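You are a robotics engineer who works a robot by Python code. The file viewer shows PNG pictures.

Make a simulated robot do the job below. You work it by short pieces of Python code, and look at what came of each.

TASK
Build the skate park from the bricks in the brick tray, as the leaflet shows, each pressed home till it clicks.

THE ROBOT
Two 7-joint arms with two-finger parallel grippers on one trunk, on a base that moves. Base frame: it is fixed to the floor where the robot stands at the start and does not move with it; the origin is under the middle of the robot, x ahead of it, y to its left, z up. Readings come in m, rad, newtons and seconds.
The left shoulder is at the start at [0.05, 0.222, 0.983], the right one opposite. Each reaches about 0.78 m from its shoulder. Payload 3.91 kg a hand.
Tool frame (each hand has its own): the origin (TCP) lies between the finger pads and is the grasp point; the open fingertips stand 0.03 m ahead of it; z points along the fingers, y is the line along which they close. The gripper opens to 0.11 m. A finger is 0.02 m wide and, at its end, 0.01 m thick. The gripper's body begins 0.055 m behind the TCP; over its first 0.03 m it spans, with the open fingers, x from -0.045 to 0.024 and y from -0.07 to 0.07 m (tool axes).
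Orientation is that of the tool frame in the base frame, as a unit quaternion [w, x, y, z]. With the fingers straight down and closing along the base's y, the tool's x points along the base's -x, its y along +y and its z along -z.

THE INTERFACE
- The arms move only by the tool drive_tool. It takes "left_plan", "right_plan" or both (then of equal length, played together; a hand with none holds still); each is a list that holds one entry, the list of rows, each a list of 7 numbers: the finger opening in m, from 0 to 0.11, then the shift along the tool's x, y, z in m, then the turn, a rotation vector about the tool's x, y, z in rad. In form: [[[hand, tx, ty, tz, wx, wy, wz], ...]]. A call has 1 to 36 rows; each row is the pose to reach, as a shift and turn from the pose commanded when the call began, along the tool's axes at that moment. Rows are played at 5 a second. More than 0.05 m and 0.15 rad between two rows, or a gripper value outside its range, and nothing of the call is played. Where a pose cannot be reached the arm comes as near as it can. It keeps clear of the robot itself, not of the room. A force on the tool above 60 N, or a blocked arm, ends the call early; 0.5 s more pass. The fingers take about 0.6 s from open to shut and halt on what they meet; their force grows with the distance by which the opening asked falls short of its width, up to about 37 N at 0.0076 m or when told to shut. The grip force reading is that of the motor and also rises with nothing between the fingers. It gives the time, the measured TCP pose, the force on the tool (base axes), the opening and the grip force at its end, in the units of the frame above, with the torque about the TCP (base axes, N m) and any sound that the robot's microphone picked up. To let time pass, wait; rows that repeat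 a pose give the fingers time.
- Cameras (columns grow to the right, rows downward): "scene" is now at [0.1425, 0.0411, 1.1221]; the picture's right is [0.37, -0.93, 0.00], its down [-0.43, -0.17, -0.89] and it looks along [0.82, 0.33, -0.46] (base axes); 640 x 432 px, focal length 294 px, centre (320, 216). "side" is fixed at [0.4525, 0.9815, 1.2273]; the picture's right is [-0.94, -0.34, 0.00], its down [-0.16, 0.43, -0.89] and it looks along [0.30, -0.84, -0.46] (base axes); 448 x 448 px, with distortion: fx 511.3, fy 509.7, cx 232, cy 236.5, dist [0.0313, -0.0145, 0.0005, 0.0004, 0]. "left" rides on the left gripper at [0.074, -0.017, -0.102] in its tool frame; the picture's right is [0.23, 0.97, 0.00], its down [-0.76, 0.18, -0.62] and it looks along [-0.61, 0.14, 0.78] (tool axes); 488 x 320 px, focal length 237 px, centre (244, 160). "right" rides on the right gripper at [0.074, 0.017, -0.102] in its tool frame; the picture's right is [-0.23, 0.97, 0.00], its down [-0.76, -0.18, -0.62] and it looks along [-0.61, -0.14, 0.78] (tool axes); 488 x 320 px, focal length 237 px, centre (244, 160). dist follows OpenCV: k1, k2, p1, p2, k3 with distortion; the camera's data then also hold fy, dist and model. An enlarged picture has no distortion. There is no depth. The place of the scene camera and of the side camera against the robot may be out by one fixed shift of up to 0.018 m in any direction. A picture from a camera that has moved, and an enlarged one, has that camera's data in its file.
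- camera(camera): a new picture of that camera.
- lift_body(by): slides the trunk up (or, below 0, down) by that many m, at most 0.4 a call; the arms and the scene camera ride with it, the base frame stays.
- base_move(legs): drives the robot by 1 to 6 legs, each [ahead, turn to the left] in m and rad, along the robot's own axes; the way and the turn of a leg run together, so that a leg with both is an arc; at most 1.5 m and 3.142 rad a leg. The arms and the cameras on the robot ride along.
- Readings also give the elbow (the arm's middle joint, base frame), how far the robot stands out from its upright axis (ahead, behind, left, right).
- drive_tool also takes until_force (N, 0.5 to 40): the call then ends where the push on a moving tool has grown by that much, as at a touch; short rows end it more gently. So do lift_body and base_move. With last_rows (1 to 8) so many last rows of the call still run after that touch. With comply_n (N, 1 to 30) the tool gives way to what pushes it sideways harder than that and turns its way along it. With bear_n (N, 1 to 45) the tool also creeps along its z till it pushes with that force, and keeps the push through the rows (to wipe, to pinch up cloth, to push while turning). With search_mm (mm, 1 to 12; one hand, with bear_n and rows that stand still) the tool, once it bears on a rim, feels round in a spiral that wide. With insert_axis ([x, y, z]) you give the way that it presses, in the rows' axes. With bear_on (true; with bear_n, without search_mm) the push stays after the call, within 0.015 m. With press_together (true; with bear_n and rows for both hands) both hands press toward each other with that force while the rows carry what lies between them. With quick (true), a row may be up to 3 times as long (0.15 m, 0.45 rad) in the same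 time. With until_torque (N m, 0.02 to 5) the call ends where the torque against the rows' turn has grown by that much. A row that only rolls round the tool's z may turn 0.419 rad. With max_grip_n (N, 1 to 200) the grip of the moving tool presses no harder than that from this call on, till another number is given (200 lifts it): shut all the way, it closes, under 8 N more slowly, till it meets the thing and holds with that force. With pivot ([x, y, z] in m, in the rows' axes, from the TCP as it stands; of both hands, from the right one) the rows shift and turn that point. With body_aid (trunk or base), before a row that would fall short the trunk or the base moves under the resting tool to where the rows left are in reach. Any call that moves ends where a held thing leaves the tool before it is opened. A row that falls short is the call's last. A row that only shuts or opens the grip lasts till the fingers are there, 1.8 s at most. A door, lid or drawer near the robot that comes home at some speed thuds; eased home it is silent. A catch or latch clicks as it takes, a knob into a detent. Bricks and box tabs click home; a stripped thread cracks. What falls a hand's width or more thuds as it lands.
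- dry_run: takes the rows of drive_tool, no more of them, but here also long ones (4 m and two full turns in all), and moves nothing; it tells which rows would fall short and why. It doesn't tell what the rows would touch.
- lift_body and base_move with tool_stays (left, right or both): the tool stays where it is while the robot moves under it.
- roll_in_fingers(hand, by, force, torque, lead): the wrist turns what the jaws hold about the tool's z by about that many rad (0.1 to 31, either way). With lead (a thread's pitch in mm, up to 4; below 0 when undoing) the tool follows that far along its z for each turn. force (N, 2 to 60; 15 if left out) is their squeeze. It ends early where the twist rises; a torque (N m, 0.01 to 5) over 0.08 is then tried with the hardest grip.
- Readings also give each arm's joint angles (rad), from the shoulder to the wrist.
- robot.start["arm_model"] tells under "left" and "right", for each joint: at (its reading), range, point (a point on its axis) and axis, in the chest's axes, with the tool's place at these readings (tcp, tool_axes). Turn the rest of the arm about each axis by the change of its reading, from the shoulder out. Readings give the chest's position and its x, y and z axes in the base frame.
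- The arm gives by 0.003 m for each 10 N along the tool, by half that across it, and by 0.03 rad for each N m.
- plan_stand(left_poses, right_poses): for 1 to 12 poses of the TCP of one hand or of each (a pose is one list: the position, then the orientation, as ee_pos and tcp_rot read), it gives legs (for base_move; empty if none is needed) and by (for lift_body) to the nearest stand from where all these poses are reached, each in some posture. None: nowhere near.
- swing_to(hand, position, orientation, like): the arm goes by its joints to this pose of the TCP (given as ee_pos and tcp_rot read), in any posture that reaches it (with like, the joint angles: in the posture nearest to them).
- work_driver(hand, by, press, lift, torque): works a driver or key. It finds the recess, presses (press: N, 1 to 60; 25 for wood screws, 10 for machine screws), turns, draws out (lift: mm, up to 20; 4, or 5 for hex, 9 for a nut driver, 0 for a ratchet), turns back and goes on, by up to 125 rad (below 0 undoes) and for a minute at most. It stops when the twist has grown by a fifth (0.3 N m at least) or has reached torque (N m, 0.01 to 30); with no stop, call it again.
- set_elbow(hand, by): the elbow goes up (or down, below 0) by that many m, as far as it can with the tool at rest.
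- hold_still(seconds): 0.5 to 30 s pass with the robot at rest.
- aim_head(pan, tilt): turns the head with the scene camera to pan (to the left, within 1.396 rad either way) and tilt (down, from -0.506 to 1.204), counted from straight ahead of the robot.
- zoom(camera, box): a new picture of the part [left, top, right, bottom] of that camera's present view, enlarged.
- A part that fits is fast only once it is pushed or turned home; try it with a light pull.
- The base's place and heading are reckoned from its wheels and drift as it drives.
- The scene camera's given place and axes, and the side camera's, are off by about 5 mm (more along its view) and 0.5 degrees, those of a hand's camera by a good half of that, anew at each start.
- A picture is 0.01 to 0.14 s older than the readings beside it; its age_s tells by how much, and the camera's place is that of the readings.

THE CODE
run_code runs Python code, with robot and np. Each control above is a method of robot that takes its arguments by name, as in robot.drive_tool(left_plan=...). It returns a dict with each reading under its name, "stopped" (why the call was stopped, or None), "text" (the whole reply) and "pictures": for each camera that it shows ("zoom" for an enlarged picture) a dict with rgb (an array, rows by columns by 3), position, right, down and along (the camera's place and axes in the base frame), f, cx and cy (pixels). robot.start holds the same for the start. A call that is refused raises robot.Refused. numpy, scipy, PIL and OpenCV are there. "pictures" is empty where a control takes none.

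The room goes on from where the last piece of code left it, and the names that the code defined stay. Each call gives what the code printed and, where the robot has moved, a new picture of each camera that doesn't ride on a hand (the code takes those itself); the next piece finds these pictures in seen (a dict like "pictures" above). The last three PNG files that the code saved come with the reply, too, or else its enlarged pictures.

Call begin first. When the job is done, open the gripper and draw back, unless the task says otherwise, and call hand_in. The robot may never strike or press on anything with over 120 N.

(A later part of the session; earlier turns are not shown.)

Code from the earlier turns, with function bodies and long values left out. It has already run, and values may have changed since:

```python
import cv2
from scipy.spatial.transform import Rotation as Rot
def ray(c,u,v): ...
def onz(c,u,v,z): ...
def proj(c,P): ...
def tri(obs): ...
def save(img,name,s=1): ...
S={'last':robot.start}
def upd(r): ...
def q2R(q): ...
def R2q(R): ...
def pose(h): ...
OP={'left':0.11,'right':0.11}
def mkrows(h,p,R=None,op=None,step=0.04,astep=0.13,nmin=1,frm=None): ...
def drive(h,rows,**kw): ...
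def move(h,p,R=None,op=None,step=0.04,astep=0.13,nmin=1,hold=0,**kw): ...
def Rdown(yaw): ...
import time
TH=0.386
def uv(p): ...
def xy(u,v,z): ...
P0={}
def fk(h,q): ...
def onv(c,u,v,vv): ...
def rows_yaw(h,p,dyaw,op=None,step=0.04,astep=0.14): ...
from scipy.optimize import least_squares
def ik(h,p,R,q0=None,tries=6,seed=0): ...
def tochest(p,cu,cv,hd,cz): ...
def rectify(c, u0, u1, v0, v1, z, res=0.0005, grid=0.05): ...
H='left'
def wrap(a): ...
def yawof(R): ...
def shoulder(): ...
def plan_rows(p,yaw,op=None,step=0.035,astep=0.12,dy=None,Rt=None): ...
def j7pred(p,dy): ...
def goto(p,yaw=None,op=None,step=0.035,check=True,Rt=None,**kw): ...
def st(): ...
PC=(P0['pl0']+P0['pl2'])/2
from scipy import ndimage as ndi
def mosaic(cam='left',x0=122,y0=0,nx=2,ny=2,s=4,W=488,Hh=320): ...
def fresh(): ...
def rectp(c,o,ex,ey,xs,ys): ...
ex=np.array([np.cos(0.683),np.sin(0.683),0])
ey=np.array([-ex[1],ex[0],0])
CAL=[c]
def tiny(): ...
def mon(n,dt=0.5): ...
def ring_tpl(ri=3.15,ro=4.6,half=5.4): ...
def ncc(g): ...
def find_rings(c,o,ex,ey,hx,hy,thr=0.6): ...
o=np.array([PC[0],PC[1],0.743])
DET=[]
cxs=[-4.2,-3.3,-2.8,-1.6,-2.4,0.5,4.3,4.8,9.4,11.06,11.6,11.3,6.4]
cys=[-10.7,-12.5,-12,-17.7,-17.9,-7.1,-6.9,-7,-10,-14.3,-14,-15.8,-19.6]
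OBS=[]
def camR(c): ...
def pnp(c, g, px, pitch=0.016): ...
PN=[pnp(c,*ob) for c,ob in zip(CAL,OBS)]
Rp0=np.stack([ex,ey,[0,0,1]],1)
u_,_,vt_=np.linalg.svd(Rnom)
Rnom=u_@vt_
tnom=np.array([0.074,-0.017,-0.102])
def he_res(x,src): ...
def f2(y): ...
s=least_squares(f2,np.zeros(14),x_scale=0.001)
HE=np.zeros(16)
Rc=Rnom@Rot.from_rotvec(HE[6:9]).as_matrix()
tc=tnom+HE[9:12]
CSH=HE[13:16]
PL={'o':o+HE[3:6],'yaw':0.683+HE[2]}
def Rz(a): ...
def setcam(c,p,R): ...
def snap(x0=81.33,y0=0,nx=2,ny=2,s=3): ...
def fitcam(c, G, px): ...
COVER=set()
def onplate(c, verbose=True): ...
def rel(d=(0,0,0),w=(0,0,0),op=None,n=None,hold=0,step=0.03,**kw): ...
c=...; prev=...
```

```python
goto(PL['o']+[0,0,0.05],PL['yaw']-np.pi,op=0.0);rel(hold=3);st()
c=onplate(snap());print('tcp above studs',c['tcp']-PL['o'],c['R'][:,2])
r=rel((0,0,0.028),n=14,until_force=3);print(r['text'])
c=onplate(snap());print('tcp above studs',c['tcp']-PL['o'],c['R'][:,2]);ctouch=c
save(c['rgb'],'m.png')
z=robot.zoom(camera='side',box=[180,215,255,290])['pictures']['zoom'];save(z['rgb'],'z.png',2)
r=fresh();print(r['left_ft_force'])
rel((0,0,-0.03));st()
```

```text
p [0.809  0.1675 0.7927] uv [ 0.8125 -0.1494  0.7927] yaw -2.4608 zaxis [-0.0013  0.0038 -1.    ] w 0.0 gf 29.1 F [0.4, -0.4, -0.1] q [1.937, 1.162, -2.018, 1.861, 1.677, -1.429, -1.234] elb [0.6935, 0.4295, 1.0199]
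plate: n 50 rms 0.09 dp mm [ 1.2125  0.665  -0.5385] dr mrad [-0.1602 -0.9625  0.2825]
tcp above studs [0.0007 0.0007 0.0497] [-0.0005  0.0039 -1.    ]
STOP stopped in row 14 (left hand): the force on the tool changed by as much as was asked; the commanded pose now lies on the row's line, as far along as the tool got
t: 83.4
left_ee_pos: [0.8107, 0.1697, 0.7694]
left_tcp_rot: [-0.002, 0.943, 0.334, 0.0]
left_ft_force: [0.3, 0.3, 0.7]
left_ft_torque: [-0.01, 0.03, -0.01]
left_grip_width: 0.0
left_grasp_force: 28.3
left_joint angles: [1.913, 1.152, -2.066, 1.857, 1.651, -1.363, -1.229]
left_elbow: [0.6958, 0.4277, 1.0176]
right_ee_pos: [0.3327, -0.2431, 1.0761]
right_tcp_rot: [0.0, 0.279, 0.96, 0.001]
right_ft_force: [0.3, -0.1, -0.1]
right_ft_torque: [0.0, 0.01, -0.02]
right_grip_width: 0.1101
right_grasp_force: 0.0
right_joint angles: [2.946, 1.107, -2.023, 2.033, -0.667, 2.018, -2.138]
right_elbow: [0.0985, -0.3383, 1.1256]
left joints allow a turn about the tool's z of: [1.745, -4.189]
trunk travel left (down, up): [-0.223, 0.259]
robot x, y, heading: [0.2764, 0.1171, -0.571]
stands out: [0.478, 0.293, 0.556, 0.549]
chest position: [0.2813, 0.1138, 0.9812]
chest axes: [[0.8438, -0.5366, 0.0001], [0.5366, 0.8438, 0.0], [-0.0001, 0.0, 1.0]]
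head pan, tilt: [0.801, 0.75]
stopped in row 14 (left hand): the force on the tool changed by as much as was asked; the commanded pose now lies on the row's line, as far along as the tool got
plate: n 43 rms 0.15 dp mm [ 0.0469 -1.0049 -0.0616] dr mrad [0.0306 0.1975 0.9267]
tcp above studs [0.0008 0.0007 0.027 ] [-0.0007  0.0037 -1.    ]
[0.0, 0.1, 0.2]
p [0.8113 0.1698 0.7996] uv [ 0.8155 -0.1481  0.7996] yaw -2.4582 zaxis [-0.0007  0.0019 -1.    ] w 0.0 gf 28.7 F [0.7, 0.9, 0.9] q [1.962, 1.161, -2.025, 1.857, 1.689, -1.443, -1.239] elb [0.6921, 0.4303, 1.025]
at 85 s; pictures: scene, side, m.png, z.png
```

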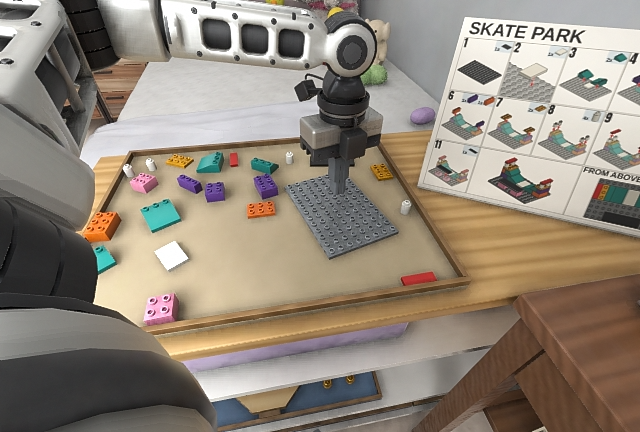

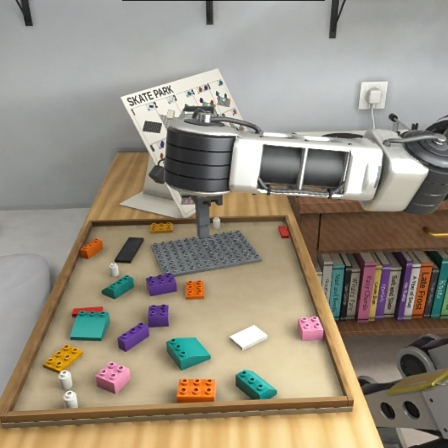

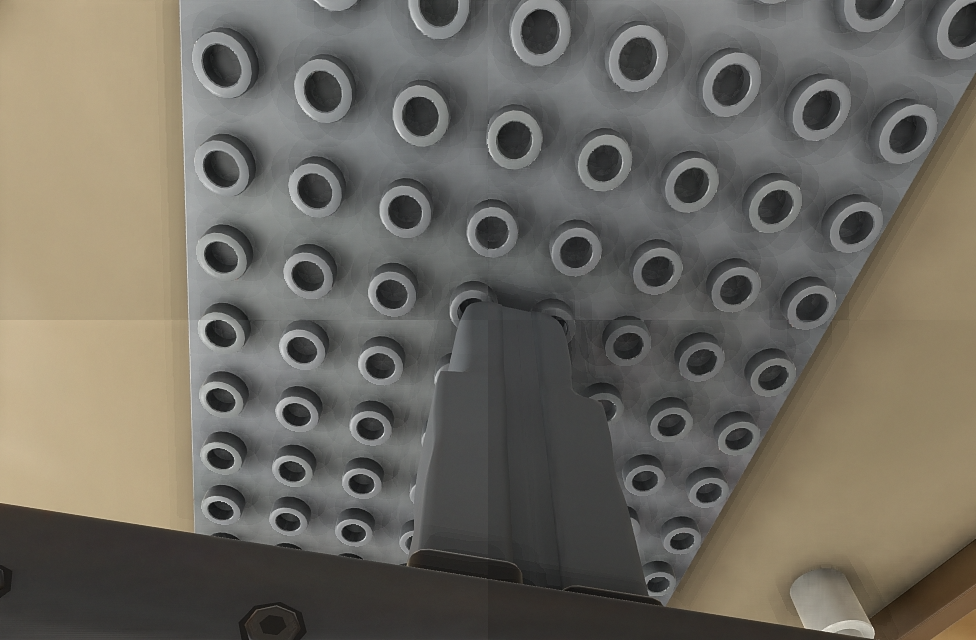

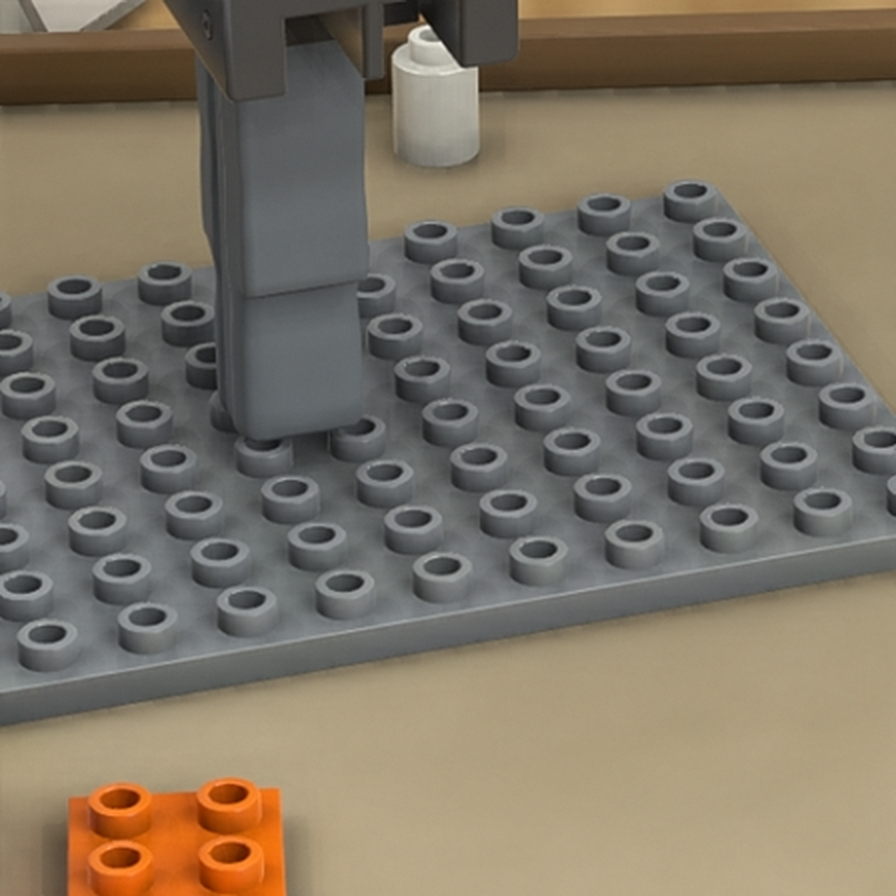

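```python
from scipy.spatial import ConvexHull
DIM=dict(P=0.016,c=0.0001,hs=0.0042,hp=0.0064,H=0.0192,lip=0.0045,ri=0.00315,ro=0.0046,rr=0.0077)
KIND={'t23':(2,3,'hp',None),'t13':(1,3,'hp',None),'t62':(6,2,'hp',None),'p23':(2,3,'hp','all'),'b23':(2,3,'H','all'),'b13':(1,3,'H','all'),'b22':(2,2,'H','all'),
      's33':(3,3,'H','slope'),'s23':(2,3,'H','slope'),'r11':(1,1,'H','round'),'base':(12,8,'hp','all')}
def shape(kind,D=None):
    D=D or DIM;nx,ny,hk,sk=KIND[kind];P=D['P'];a=nx*P/2-D['c'];b=ny*P/2-D['c'];h=D[hk]
    prof=[(-a,0),(a,0),(a,D['lip']),(-nx*P/2+P,h),(-a,h)] if sk=='slope' else [(-a,0),(a,0),(a,h),(-a,h)]
    studs=[] if sk is None else [((i-(nx-1)/2)*P,(j-(ny-1)/2)*P) for i in range(1 if sk=='slope' else nx) for j in range(ny)]
    return prof,b,h,studs
def samples(kind,camloc,D=None,studs=True,N=14):
    # points, tangents (piece frame), and a label; only edges that face the camera
    D=D or DIM;prof,b,h,sts=shape(kind,D);Ps=[];Ts=[];Ls=[];Vs=[]
    def line(p,q,vis,lab):
        p=np.array(p);q=np.array(q);t=np.linspace(0.06,0.94,N)[:,None]
        Ps.append(p+(q-p)*t);Ts.append(np.tile((q-p)/np.linalg.norm(q-p),(N,1)));Ls.extend([lab]*N);Vs.extend([vis]*N)
    def circ(x,y,z,r,lab,n=20,front=False):
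        t=np.arange(n)*2*np.pi/n;e=np.c_[np.cos(t),np.sin(t),0*t];p=np.array([x,y,z])+r*e
        Ps.append(p);Ts.append(np.c_[-np.sin(t),np.cos(t),0*t]);Ls.extend([lab]*n)
        Vs.extend((((camloc-p)*e).sum(1)>0.01) if front else [True]*n)
    if KIND[kind][3]=='round':
        r=D['rr'];circ(0,0,h,r,'top',40);circ(0,0,0,r,'bot',40,True)
        a0=np.arctan2(camloc[1],camloc[0]);da=np.arccos(min(1,r/np.hypot(*camloc[:2])))
        for a in (a0-da,a0+da): line((r*np.cos(a),r*np.sin(a),0),(r*np.cos(a),r*np.sin(a),h),True,'vert')
    else:
        n=len(prof);fv=[]
        for k in range(n):
            (x0,z0),(x1,z1)=prof[k],prof[(k+1)%n];nr=np.array([z1-z0,0,-(x1-x0)]);nr/=np.linalg.norm(nr)
            fv.append(nr@(camloc-[x0,0,z0])>0.004)
        for k in range(n):
            (x0,z0),(x1,z1)=prof[k],prof[(k+1)%n]
            line((x0,-b,z0),(x0,b,z0),fv[k] or fv[k-1],'bot' if z0==0 else 'top')
            for s in (-1,1):
                line((x0,s*b,z0),(x1,s*b,z1),fv[k] or s*camloc[1]-b>0.004,'bot' if k==0 else ('vert' if x0==x1 else 'top'))
    if studs:
        for x,y in sts:
            circ(x,y,h+D['hs'],D['ri'],'ri');circ(x,y,h+D['hs'],D['ro'],'ro')
    return np.vstack(Ps),np.vstack(Ts),np.array(Ls),np.array(Vs,bool)
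def hull(pts): return np.unique(np.round(ConvexHull(pts).equations,7),axis=0)
def solids(kind,D=None,studs=True):
    D=D or DIM;prof,b,h,sts=shape(kind,D);t=np.arange(12)*np.pi/6
    cyl=lambda x,y,r,z0,z1:np.array([(x+r*np.cos(a),y+r*np.sin(a),z) for a in t for z in (z0,z1)])
    out=[cyl(0,0,D['rr'],0,h)] if KIND[kind][3]=='round' else [np.array([(x,s*b,z) for x,z in prof for s in (-1,1)])]
    if studs: out+=[cyl(x,y,D['ro'],h,h+D['hs']) for x,y in sts]
    return out
def box(x0,x1,y0,y1,z0,z1): return np.array([(x,y,z) for x in (x0,x1) for y in (y0,y1) for z in (z0,z1)])
TIP=0.027
def hand_solids(c):
    w=c['w']/2;B=[box(-0.0118,0.0118,w-0.0005,w+0.012,-0.07,TIP+0.001),box(-0.0118,0.0118,-w-0.012,-w+0.0005,-0.07,TIP+0.001),
       box(-0.013,0.013,w,w+0.022,-0.07,0.008),box(-0.013,0.013,-w-0.022,-w,-0.07,0.008),box(-0.045,0.024,-0.09,0.09,-0.2,-0.054)]
    return [c['tcp']+b@c['R'].T for b in B]
def hidden(Pw,cam,hulls,eps=0.0006):
    d=cam-Pw;L=np.linalg.norm(d,axis=1,keepdims=True);d=d/L;out=np.zeros(len(Pw),bool)
    for E in hulls:
        a=Pw@E[:,:3].T+E[:,3];b=d@E[:,:3].T
        with np.errstate(divide='ignore',invalid='ignore'): t=-a/b
        t0=np.where(b<0,t,-np.inf).max(1);t1=np.where(b>0,t,np.inf).min(1)
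        out|=(np.maximum(t0,eps)<np.minimum(t1,L[:,0])-0.0002)
    return out
def grads(c,sig):
    key=('g',sig)
    if key not in c:
        f=np.sqrt(c['rgb'].astype(np.float32)+10)*16
        c[key]=(np.dstack([ndi.gaussian_filter(f[...,k],sig,order=(0,1)) for k in range(3)]),np.dstack([ndi.gaussian_filter(f[...,k],sig,order=(1,0)) for k in range(3)]))
    return c[key]
def gmag(c,sig,px,nr):
    gx,gy=grads(c,sig);sh=px.shape[:-1];m=(px.reshape(-1,2)-0.5).astype(np.float32);n=len(m);W=1000
    m=np.r_[m,np.zeros((-n%W,2),np.float32)].reshape(-1,W,2)
    a=cv2.remap(gx,m,None,cv2.INTER_LINEAR).reshape(-1,3)[:n];b=cv2.remap(gy,m,None,cv2.INTER_LINEAR).reshape(-1,3)[:n]
    nr=np.broadcast_to(nr,px.shape).reshape(-1,2)
    return np.linalg.norm(a*nr[:,:1]+b*nr[:,1:],axis=1).reshape(sh)
def pixnorm(c,Pw,Tw):
    px=proj(c,Pw);t=proj(c,Pw+Tw*1e-4)-px;t/=np.linalg.norm(t,axis=-1,keepdims=True);return px,np.stack([-t[...,1],t[...,0]],-1)
def edgefit(views,model,x0,scale,prior=None,sched=(8,5,3,2,2),labels=None,studs=True):
    # model(x,c)->(kind,t,R,D); views: list of (camera, occluder hulls)
    x=np.array(x0,float)
    for rng in sched:
        M=[]
        for c,occ in views:
            kind,t,R,D=model(x,c);cl=R.T@(c['position']-t)
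            P,T,Lb,Vs=samples(kind,cl,D,studs);Pw=t+P@R.T;px,nr=pixnorm(c,Pw,T@R.T);h,w=c['rgb'].shape[:2]
            own=[hull(t+s@R.T) for s in solids(kind,D,kind!='base')]
            ok=Vs&(px[:,0]>rng+2)&(px[:,0]<w-rng-2)&(px[:,1]>rng+2)&(px[:,1]<h-rng-2)
            if labels is not None: ok&=np.isin(Lb,labels)
            idx=np.nonzero(ok)[0];idx=idx[~hidden(Pw[idx],c['position'],occ+own)]
            ss=np.arange(-rng-0.5,rng+0.6,0.25)
            g=gmag(c,1.0,px[idx,None]+ss[None,:,None]*nr[idx,None],nr[idx,None])
            pk=(g[:,1:-1]>=g[:,:-2])&(g[:,1:-1]>g[:,2:]);sc_=np.where(pk,np.minimum(g[:,1:-1],12+0.2*g[:,1:-1])*np.exp(-0.5*(ss[1:-1]/rng/0.8)**2),0)
            k=sc_.argmax(1)+1;ar=np.arange(len(idx));gm=g[ar,k];good=(sc_.max(1)>0)&(gm>2.0)
            den=g[ar,k-1]-2*gm+g[ar,k+1];off=ss[k]+0.125*(g[ar,k-1]-g[ar,k+1])/np.where(den==0,-1,den)
            M.append((c,cl,idx[good],(px[idx]+off[:,None]*nr[idx])[good],nr[idx][good],np.minimum(gm[good]/10,1),len(idx),Lb[idx[good]]))
        def f(y):
            xx=y*scale;out=[]
            for c,cl,idx,q,nr,wt,_,_ in M:
                kind,t,R,D=model(xx,c);P=samples(kind,cl,D,studs)[0][idx]
                out.append(((proj(c,t+P@R.T)-q)*nr).sum(1)*wt)
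            if prior is not None: out.append(prior(xx))
            return np.concatenate(out)
        s=least_squares(f,x/scale,loss='cauchy',f_scale=max(0.5,rng/4),max_nfev=15,diff_step=None);x=s.x*scale
    n=sum(len(m[2]) for m in M);r=s.fun[:n]
    return x,dict(n=n,tot=sum(m[6] for m in M),inl=float((np.abs(r)<0.7).sum()/max(1,sum(m[6] for m in M))),med=float(np.median(np.abs(r))),M=M,r=r)
def overlay(c,items,crop=None,s=1,occ=None,margin=50):
    im=cv2.resize(c['rgb'],None,fx=s,fy=s,interpolation=cv2.INTER_CUBIC);allp=[]
    for kind,t,R,col in items:
        P,T,Lb,Vs=samples(kind,R.T@(c['position']-t));Pw=(t+P@R.T)[Vs]
        hl=[hull(t+q@R.T) for q in solids(kind,None,kind!='base')]+(occ or [])
        px=proj(c,Pw[~hidden(Pw,c['position'],hl)])*s-0.5;allp.append(proj(c,Pw)*s)
        for p in px: cv2.circle(im,(int(round(p[0]*16)),int(round(p[1]*16))),16,col,-1,cv2.LINE_AA,4)
    if crop:
        a=np.vstack(allp);x0,y0=np.maximum(a.min(0)-margin*s,0).astype(int);x1,y1=(a.max(0)+margin*s).astype(int);im=im[y0:y1,x0:x1]
    return im
CV=[onplate(setcam(dict(c,w=0.11),c['tcp'],c['R']),False) for c in CAL]
views=[(c,[hull(b) for b in hand_solids(c)]) for c in CV]
def mb(x,c):
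    D=dict(DIM,hs=x[0],hp=x[1],c=x[2],ri=x[3],ro=x[4]);return 'base',PL['o']-[0,0,x[0]+x[1]],Rz(PL['yaw']),D
t0=time.time()
x,info=edgefit([views[i] for i in (1,3,5,6,9,11,12)],mb,[0.0042,0.0064,0.0001,0.00315,0.0046],np.ones(5)*0.001,sched=(5,3,2));print(x*1000,info['n'],info['inl'],info['med'],time.time()-t0)
DIM.update(hs=x[0],c=x[2],ri=x[3],ro=x[4])
save(overlay(CV[11],[('base',PL['o']-[0,0,DIM['hs']+DIM['hp']],Rz(PL['yaw']),(255,0,0))],s=1.5,crop=True,occ=views[11][1]),'o.png')
```

```text
[4.2657 2.6223 0.2911 2.9552 4.5824] 21681 0.9353783796232324 0.2412160467874789 9.828526735305786
at 85 s; pictures: o.png
```

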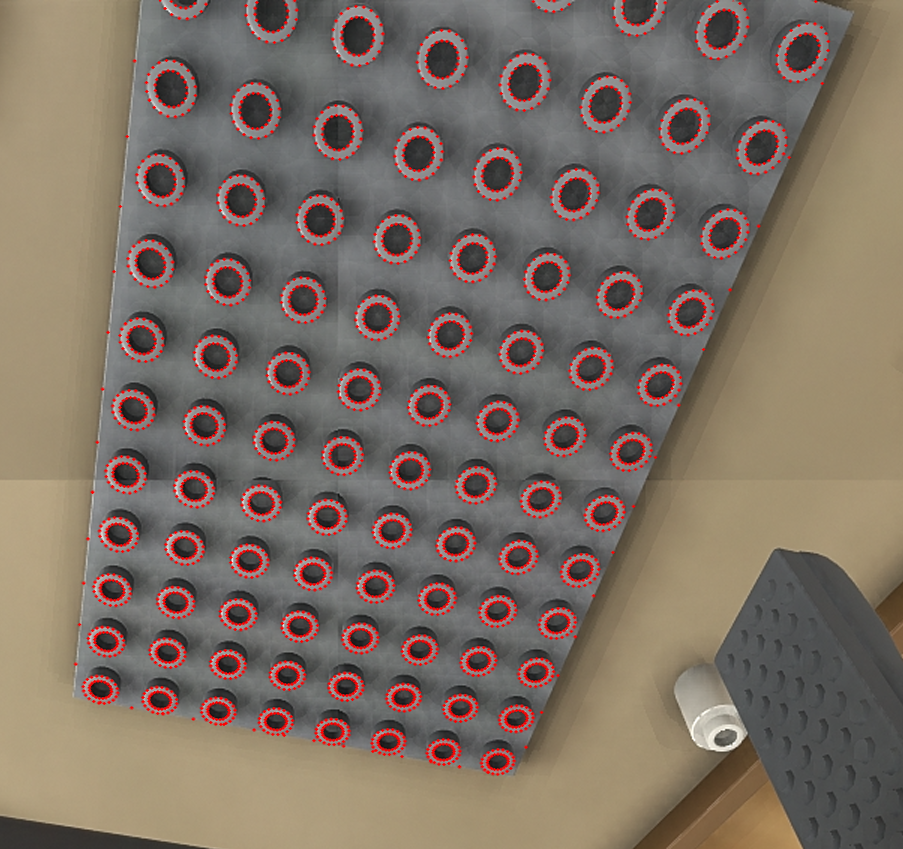

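```python
OFF=PL['o']-PC;OFF[2]=0
ZT=PL['o'][2]-DIM['hs']-DIM['hp'];print('table',ZT)
init={'white':('t23',126),'s33B':('s33',-151),'s33A':('s33',84),'s23A':('s23',-37),'s23B':('s23',-142),'pur23':('b23',108),'or23':('b23',90),'pur13':('b13',141),'or13':('b13',155),
'yelA':('p23',151),'yelB':('p23',95),'pinkA':('b22',52),'pinkB':('b22',7),'redA':('t13',95),'redB':('t13',2),'black':('t62',82),'xpur22':('b22',2),'xorpl':('p23',1),
'round1':('r11',0),'round2':('r11',0),'round3':('r11',0),'round4':('r11',0)}
PCS={n:dict(kind=k,t=np.r_[(P0[n]+OFF)[:2],ZT],yaw=TH+np.radians(a),state='tray') for n,(k,a) in init.items()}
SV=[]
for u,v,yaw in [(0.84,-0.06,-0.888),(0.90,-0.03,-0.888),(0.84,-0.05,-4.03+2*np.pi*0),(0.93,-0.03,TH),(0.93,0.12,TH),(0.80,0.15,TH)]:
    try: goto(xy(u,v,0.84),yaw,op=0.11)
    except RuntimeError as e: print(e);continue
    rel();c=snap(x0=0,nx=3,ny=2,s=3);SV.append(c);st()
ims=[cv2.resize(overlay(c,[(p['kind'],p['t'],Rz(p['yaw']),(255,0,0)) for p in PCS.values() if (p['t']-c['position'])@c['along']>0.05]),None,fx=0.7,fy=0.7,interpolation=cv2.INTER_AREA) for c in SV]
save(np.vstack(ims[:3]),'o1.png');save(np.vstack(ims[3:]),'o2.png')
```

```text
table 0.7317323379850885
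p [0.7992 0.2595 0.8406] uv [ 0.8381 -0.0605  0.8406] yaw -0.8888 zaxis [ 0.0063 -0.0008 -1.    ] w 0.1099 gf 0.0 F [-0.3, 0.0, 0.0] q [2.032, 1.473, -1.892, 1.963, 1.658, -1.677, 0.166] elb [0.6395, 0.4987, 0.9999]
p [0.8446 0.311  0.8402] uv [ 0.8995 -0.0299  0.8402] yaw -0.8888 zaxis [-0.0037  0.0062 -1.    ] w 0.1099 gf 0.1 F [-0.2, 0.7, 0.7] q [2.0, 1.504, -1.866, 1.749, 1.621, -1.703, -0.08] elb [0.633, 0.5031, 0.9911]
p [0.7965 0.2687 0.8399] uv [ 0.8391 -0.0509  0.8399] yaw 2.2528 zaxis [ 0.0009 -0.0027 -1.    ] w 0.1099 gf 0.0 F [-0.3, 0.7, 1.3] q [1.803, 1.511, -1.642, 1.972, 1.648, -1.712, -3.0] elb [0.632, 0.505, 0.9896]
p [0.874  0.3213 0.8408] uv [ 0.9307 -0.0314  0.8408] yaw 0.3842 zaxis [ 0.0075  0.0035 -1.    ] w 0.1099 gf 0.1 F [-0.2, 0.3, 0.4] q [1.564, 1.463, -1.419, 1.62, 1.567, -1.714, 1.107] elb [0.6434, 0.4949, 0.989]
p [0.8141 0.4611 0.8382] uv [0.9278 0.1207 0.8382] yaw 0.3823 zaxis [-0.0063  0.0008 -1.    ] w 0.1099 gf 0.0 F [0.5, 0.1, -0.4] q [1.518, 1.857, -1.393, 1.688, 1.604, -1.702, 0.785] elb [0.5447, 0.5563, 0.9929]
p [0.6828 0.4415 0.8402] uv [0.7988 0.152  0.8402] yaw 0.3924 zaxis [ 0.0008 -0.0039 -1.    ] w 0.1099 gf 0.1 F [-0.6, 1.2, 0.7] q [1.58, 2.251, -1.389, 2.222, 1.682, -1.717, 0.935] elb [0.4306, 0.5711, 0.9837]
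at 108 s; pictures: scene, side, o1.png, o2.png
```

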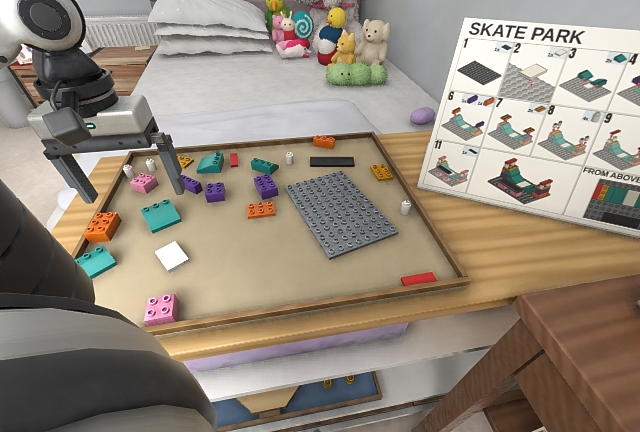

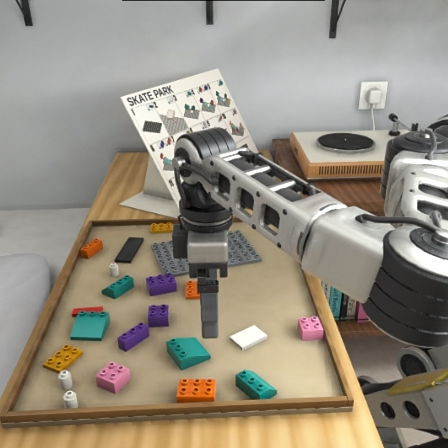

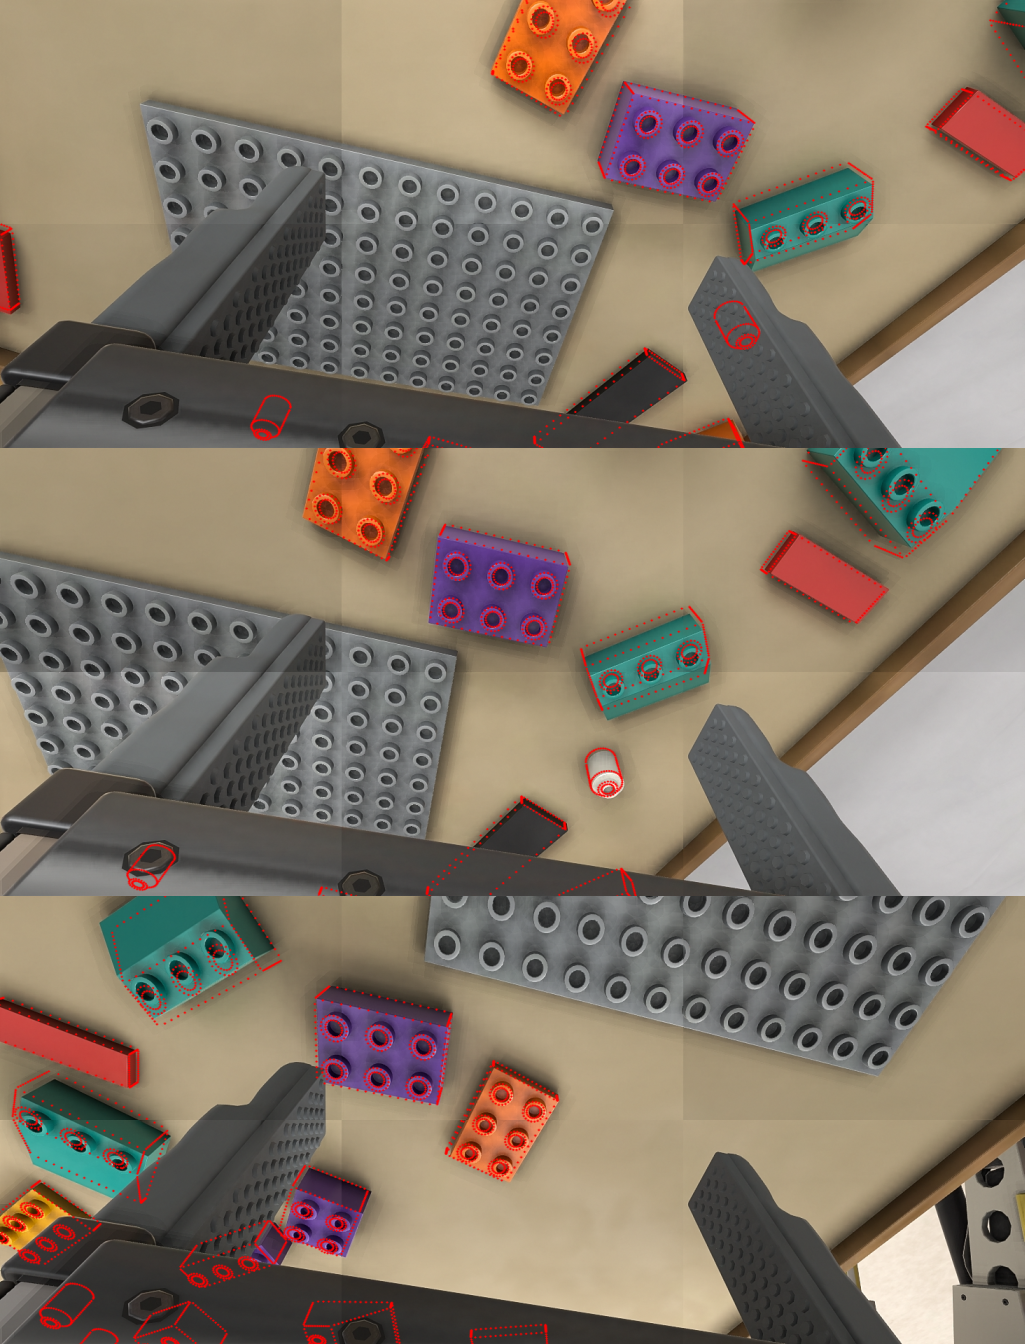

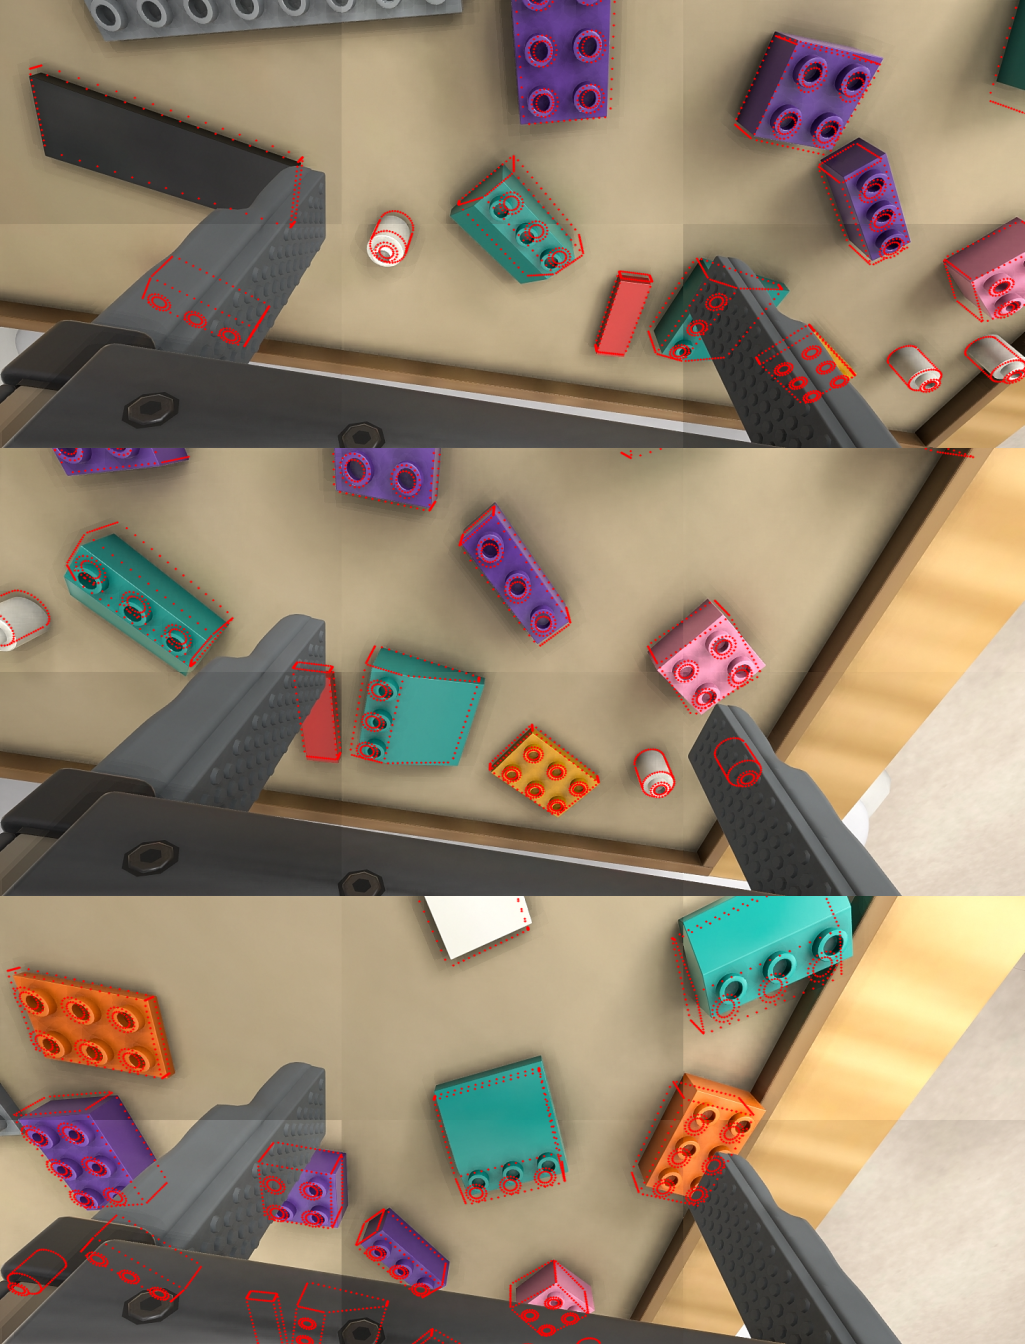

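```python
def occl(c,skip=(),near=None):
    hl=[hull(b) for b in hand_solids(c)]
    for n,p in PCS.items():
        if n in skip or p['state']=='held':continue
        if near is not None and np.linalg.norm((p['t']-near)[:2])>0.11: continue
        hl+=[hull(p['t']+s@Rz(p['yaw']).T) for s in solids(p['kind'],None,p['state']=='placed')]
    return hl
def search(c,occ,kind,t,yaw,rxy=0.008,ra=0.16,st=0.0007):
    R=Rz(yaw);P,T,Lb,Vs=samples(kind,R.T@(c['position']-t));Pw=t+P@R.T;px=proj(c,Pw);h,w=c['rgb'].shape[:2]
    ok=Vs&(px[:,0]>5)&(px[:,0]<w-5)&(px[:,1]>5)&(px[:,1]<h-5)&~hidden(Pw,c['position'],occ+[hull(t+s@R.T) for s in solids(kind)])
    frac=ok.sum()/Vs.sum();P,T=P[ok],T[ok]
    if ok.sum()<20:return t,yaw,0,frac
    g=np.arange(-rxy,rxy+1e-6,st);D=np.array([(a,b,0) for a in g for b in g]);best=(-1,)
    for a in (np.arange(-ra,ra+1e-6,0.02) if kind!='r11' else [0]):
        R=Rz(yaw+a);Pw=t+P@R.T;_,nr=pixnorm(c,Pw,T@R.T)
        s=np.sqrt(gmag(c,1.6,proj(c,Pw[None]+D[:,None]),nr[None])).mean(1);k=s.argmax()
        if s[k]>best[0]:best=(s[k],t+D[k],yaw+a)
    return best[1],best[2],best[0],frac
def fitpiece(n,cs,rxy=0.008,ra=0.16,zs=0.001,verbose=True,sched=(4,3,2)):
    p=PCS[n];views=[(c,occl(c,(n,),p['t'])) for c in cs];t,yaw=p['t'].copy(),p['yaw']
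    if rxy: t,yaw,sc_,fr=search(*views[0],p['kind'],t,yaw,rxy,ra)
    z0=p['t'][2]
    x,info=edgefit(views,lambda x,c:(p['kind'],x[:3],Rz(x[3]),DIM),np.r_[t,yaw],np.array([.001,.001,.001,.02]),prior=lambda x:np.array([(x[2]-z0)/zs*2,(x[3]-yaw)*(50 if p['kind']=='r11' else 0.1)]),sched=sched)
    if verbose: print(n,'uv',uv(x[:3]),'d mm',(x[:3]-p['t'])*1000,'yaw %.4f (%.3f)'%(x[3],x[3]-p['yaw']),'n',info['n'],'inl %.2f med %.2f'%(info['inl'],info['med']))
    return x,info
SV[0]=onplate(SV[0]);SV[1]=onplate(SV[1]);SV[2]=onplate(SV[2])
use={'pur23':1,'xorpl':2,'s23A':1,'round3':1,'redA':3,'black':3,'xpur22':3,'pur13':4,'s33A':4,'yelA':4,'round2':4,'round1':3,'pinkA':4,'s33B':5,'or23':5,'s23B':5}
for n,k in use.items():
    x,info=fitpiece(n,[SV[k]],rxy=0.01);PCS[n]['t'][:2]=x[:2];PCS[n]['yaw']=x[3]
def dimfit(n,ks,keys):
    p=PCS[n];views=[(SV[k],occl(SV[k],(n,),p['t'])) for k in ks]
    x,info=edgefit(views,lambda x,c:(p['kind'],x[:3],Rz(x[3]),dict(DIM,**dict(zip(keys,x[4:])))),np.r_[p['t'],p['yaw'],[DIM[k] for k in keys]],np.r_[.001,.001,.001,.02,[.001]*len(keys)],sched=(5,3,2,2))
    print(n,'z below studs',(PL['o'][2]-x[2])*1000,dict(zip(keys,np.round(x[4:]*1000,2))),info['inl'],info['med'])
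dimfit('pur23',[0,1,2],['H','hs','c']);dimfit('xorpl',[0,1,2],['hp','hs','c']);dimfit('s23A',[0,1,2],['H','hs','c','lip']);dimfit('round3',[1],['H','rr']);dimfit('s33B',[5],['lip','c','hs']);dimfit('s33A',[4],['lip','c','hs']);dimfit('redA',[0,1,2],['hp','c'])
x,info=edgefit([(c,occl(c)) for c in SV[:3]],mb,[0.0042,0.0064,0.0001,0.00315,0.0046],np.ones(5)*0.001,sched=(3,2),studs=False);print(x*1000)
tiny()
```

```text
plate: n 74 rms 0.05 dp mm [-0.2743  0.1501 -0.2569] dr mrad [-0.1075  0.2147 -0.2782]
plate: n 53 rms 0.08 dp mm [-0.7725  0.8899 -0.1386] dr mrad [-1.1133  0.7506  0.1264]
plate: n 29 rms 0.05 dp mm [-0.5439  0.5073  0.4022] dr mrad [-0.3384  1.3212  0.4466]
pur23 uv [ 0.8866 -0.0253  0.7315] d mm [-0.996   0.0732 -0.2687] yaw 2.2719 (0.001) n 338 inl 0.94 med 0.24
xorpl uv [ 0.8279 -0.0155  0.7316] d mm [-2.0324 -0.0368 -0.1582] yaw 0.4388 (0.035) n 352 inl 0.95 med 0.20
s23A uv [ 0.9626 -0.0246  0.7316] d mm [ 2.8183 -0.0683 -0.1803] yaw -0.2317 (0.028) n 244 inl 0.80 med 0.23
round3 uv [ 0.9784 -0.0775  0.7316] d mm [ 0.731   0.9014 -0.088 ] yaw 0.3860 (-0.000) n 123 inl 0.82 med 0.23
redA uv [1.0015 0.0407 0.7314] d mm [ 1.6891  1.1221 -0.3641] yaw 2.0453 (0.001) n 126 inl 0.90 med 0.20
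black uv [ 0.9657 -0.1696  0.7316] d mm [ 2.9892 -0.0075 -0.1368] yaw 1.8171 (-0.000) n 61 inl 1.00 med 0.17
xpur22 uv [0.8829 0.066  0.7312] d mm [-1.4013 -0.6462 -0.5133] yaw 0.4448 (0.024) n 286 inl 0.87 med 0.24
pur13 uv [0.9159 0.117  0.7314] d mm [-0.9726 -0.7385 -0.3246] yaw 2.8311 (-0.016) n 242 inl 0.88 med 0.21
s33A uv [0.9869 0.088  0.7315] d mm [-1.138   2.7135 -0.2421] yaw 1.8611 (0.009) n 236 inl 0.76 med 0.27
yelA uv [1.0112 0.1551 0.731 ] d mm [ 0.7923  1.3494 -0.7242] yaw 3.0426 (0.021) n 361 inl 0.90 med 0.24
round2 uv [0.9935 0.2058 0.7317] d mm [ 0.5443 -0.1717  0.0069] yaw 0.3860 (0.000) n 122 inl 0.84 med 0.30
round1 uv [0.9756 0.2436 0.7317] d mm [-1.6465 -1.0119  0.0037] yaw 0.3860 (-0.000) n 96 inl 0.74 med 0.50
pinkA uv [0.9308 0.2028 0.7318] d mm [-0.8045 -0.1217  0.0956] yaw 1.4441 (0.150) n 242 inl 0.87 med 0.23
s33B uv [0.8324 0.1528 0.7317] d mm [-4.8508 -2.2126 -0.069 ] yaw -2.2384 (0.011) n 272 inl 0.76 med 0.27
or23 uv [0.817  0.2384 0.7318] d mm [-4.6104  0.5851  0.0855] yaw 1.9156 (-0.041) n 272 inl 0.96 med 0.21
s23B uv [0.7389 0.2247 0.7322] d mm [-5.5217 -2.8897  0.4845] yaw -2.0851 (0.007) n 242 inl 0.83 med 0.28
pur23 z below studs 10.825911310524905 {'H': np.float64(19.45), 'hs': np.float64(3.92), 'c': np.float64(0.33)} 0.9162702188392008 0.2131637240660939
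xorpl z below studs 10.831878987133447 {'hp': np.float64(6.6), 'hs': np.float64(4.02), 'c': np.float64(0.29)} 0.9318463444857497 0.19358209200827486
s23A z below studs 10.366921046470967 {'H': np.float64(18.76), 'hs': np.float64(4.25), 'c': np.float64(0.35), 'lip': np.float64(6.9)} 0.9319371727748691 0.2296153330480663
round3 z below studs 1.4816084103501659 {'H': np.float64(17.55), 'rr': np.float64(7.76)} 0.9344262295081968 0.14695219879576704
s33B z below studs 10.03669269234253 {'lip': np.float64(6.82), 'c': np.float64(0.38), 'hs': np.float64(4.01)} 0.8263888888888888 0.21064738016692106
s33A z below studs 11.191379933437883 {'lip': np.float64(6.94), 'c': np.float64(0.28), 'hs': np.float64(4.2)} 0.8494208494208494 0.21973553714476857
redA z below studs 10.725651508567747 {'hp': np.float64(5.86), 'c': np.float64(0.18)} 0.6196721311475409 0.22326125479937176
[4.2979 5.9214 0.2821 3.15   4.6   ]
at 108 s; pictures: none.png
```

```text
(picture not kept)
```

```python
DIM.update(hs=0.0042,c=0.00025,lip=0.0066,rr=0.00775);ZT=PL['o'][2]-0.0107
for p in PCS.values(): p['t'][2]=ZT
def Rtool(yaw): return Rdown(yaw)
def snapz(s=4):
    # the part of the picture round the fingertips
    if s==4: return snap(x0=130,y0=20,nx=2,ny=2,s=4)
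    return snap()
def show(c,names,fn='o.png',s=1.5,margin=70,extra=()):
    it=[(PCS[n]['kind'],PCS[n]['t'],PCS[n].get('R',Rz(PCS[n]['yaw'])) if PCS[n]['state']=='held' else Rz(PCS[n]['yaw']),(0,0,255) if 'red' in n or 'or' in n else (255,0,0)) for n in names]+list(extra)
    im=overlay(c,it,crop=True,s=s,occ=[hull(b) for b in hand_solids(c)],margin=margin)
    if fn: save(im,fn)
    return im
def look(n,rxy=0.008,ra=0.16,s=3,zs=0.001):
    c=snapz(s);x,info=fitpiece(n,[c],rxy=rxy,ra=ra,zs=zs)
    # the piece lies on the table: shift the camera instead of the piece in z
    dz=ZT-x[2];c=setcam(c,c['tcp']+[0,0,dz],c['R'])
    PCS[n]['t']=np.r_[x[:2],ZT];PCS[n]['yaw']=x[3];return c,info
n='white';p=PCS[n];ty=p['yaw']-np.pi
goto(p['t']+[0,0,TIP+0.06],ty,op=0.075);st()
c,info=look(n);show(c,[n],'o1.png')
goto(p['t']+[0,0,TIP+0.015],p['yaw']-np.pi,op=0.064);st()
c,info=look(n,0.003,0.04,4);show(c,[n],'o2.png')
print(c['R'].T@(p['t']-c['tcp']))
```

```text
p [0.6505 0.3879 0.8184] uv [0.7487 0.1145 0.8184] yaw -0.5632 zaxis [ 0.0011  0.0038 -1.    ] w 0.075 gf 0.0 F [0.6, 0.6, 0.7] q [1.592, 2.248, -1.452, 2.445, 1.662, -1.67, 0.206] elb [0.4305, 0.5749, 0.9804]
white uv [0.7434 0.1173 0.7317] d mm [-2.7394 -1.6211 -0.0029] yaw 2.5630 (-0.022) n 98 inl 1.00 med 0.21
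p [0.646  0.3887 0.7738] uv [0.7448 0.1169 0.7738] yaw -0.5758 zaxis [-0.0006 -0.0019 -1.    ] w 0.0638 gf 0.0 F [-0.4, -0.6, -0.1] q [1.543, 2.272, -1.63, 2.459, 1.52, -1.506, 0.18] elb [0.4224, 0.5731, 0.9822]
white uv [0.7438 0.118  0.7317] d mm [ 0.1396  0.7959 -0.0078] yaw 2.5649 (0.002) n 98 inl 0.91 med 0.31
[ 0.001  -0.0007  0.0421]
at 111 s; pictures: scene, side, o1.png, o2.png
```

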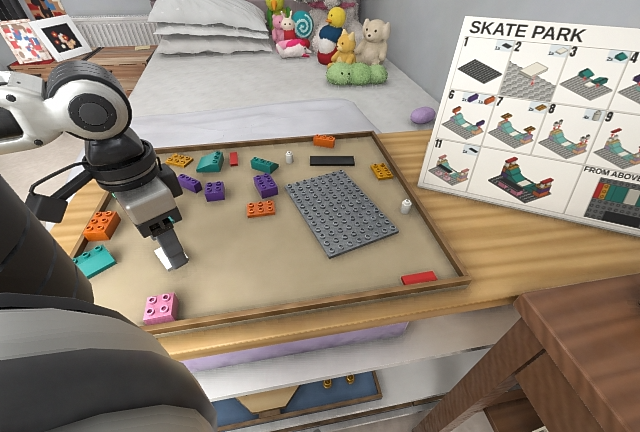

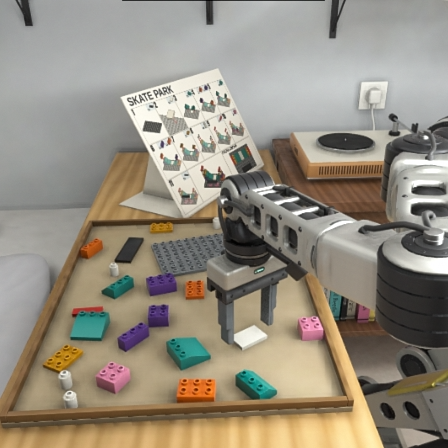

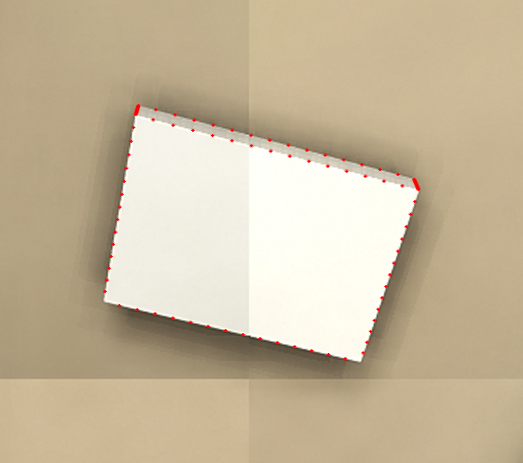

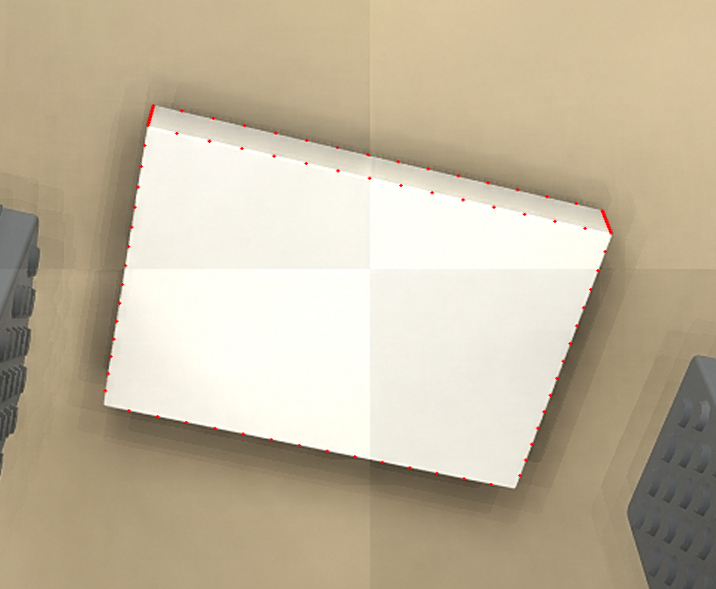

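```python
def intool(c,n):
    p=PCS[n];return c['R'].T@(p['t']-c['tcp'])
e=intool(c,n)
r=rel((e[0],e[1],0.010));
r=rel((0,0,0.009),n=9,until_force=3);st()
c,info=look(n,0,0,4,zs=0.005);print(intool(c,n))
r=rel((0,0,0.001),n=1,hold=3);st()
c,info=look(n,0,0,4,zs=0.005);print(intool(c,n));show(c,[n],'o2.png',margin=120)
z=robot.zoom(camera='side',box=[212,300,287,375])['pictures']['zoom'];save(z['rgb'],'z.png',2)
```

```text
STOP stopped in row 8 (left hand): the force on the tool changed by as much as was asked; the commanded pose now lies on the row's line, as far along as the tool got
p [0.6433 0.3898 0.7582] uv [0.7427 0.1189 0.7582] yaw -0.5758 zaxis [ 0.0019 -0.0006 -1.    ] w 0.0638 gf 0.1 F [-1.5, 0.3, 0.0] q [1.489, 2.274, -1.667, 2.464, 1.48, -1.429, 0.183] elb [0.4234, 0.5714, 0.9908]
white uv [0.7442 0.1182 0.7319] d mm [0.3259 0.3111 0.2432] yaw 2.5646 (-0.000) n 98 inl 0.88 med 0.28
[-0.0017  0.0006  0.0273]
p [0.6433 0.3898 0.7582] uv [0.7427 0.1189 0.7582] yaw -0.5758 zaxis [ 0.0006  0.0019 -1.    ] w 0.0636 gf 0.0 F [-0.5, -0.7, 3.7] q [1.489, 2.274, -1.667, 2.464, 1.48, -1.429, 0.185] elb [0.4234, 0.5714, 0.9908]
white uv [0.7442 0.1182 0.732 ] d mm [-0.0619  0.0177  0.2711] yaw 2.5631 (-0.001) n 98 inl 0.91 med 0.29
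[-0.0017  0.0006  0.0273]
at 117 s; pictures: scene, side, o2.png, z.png
```

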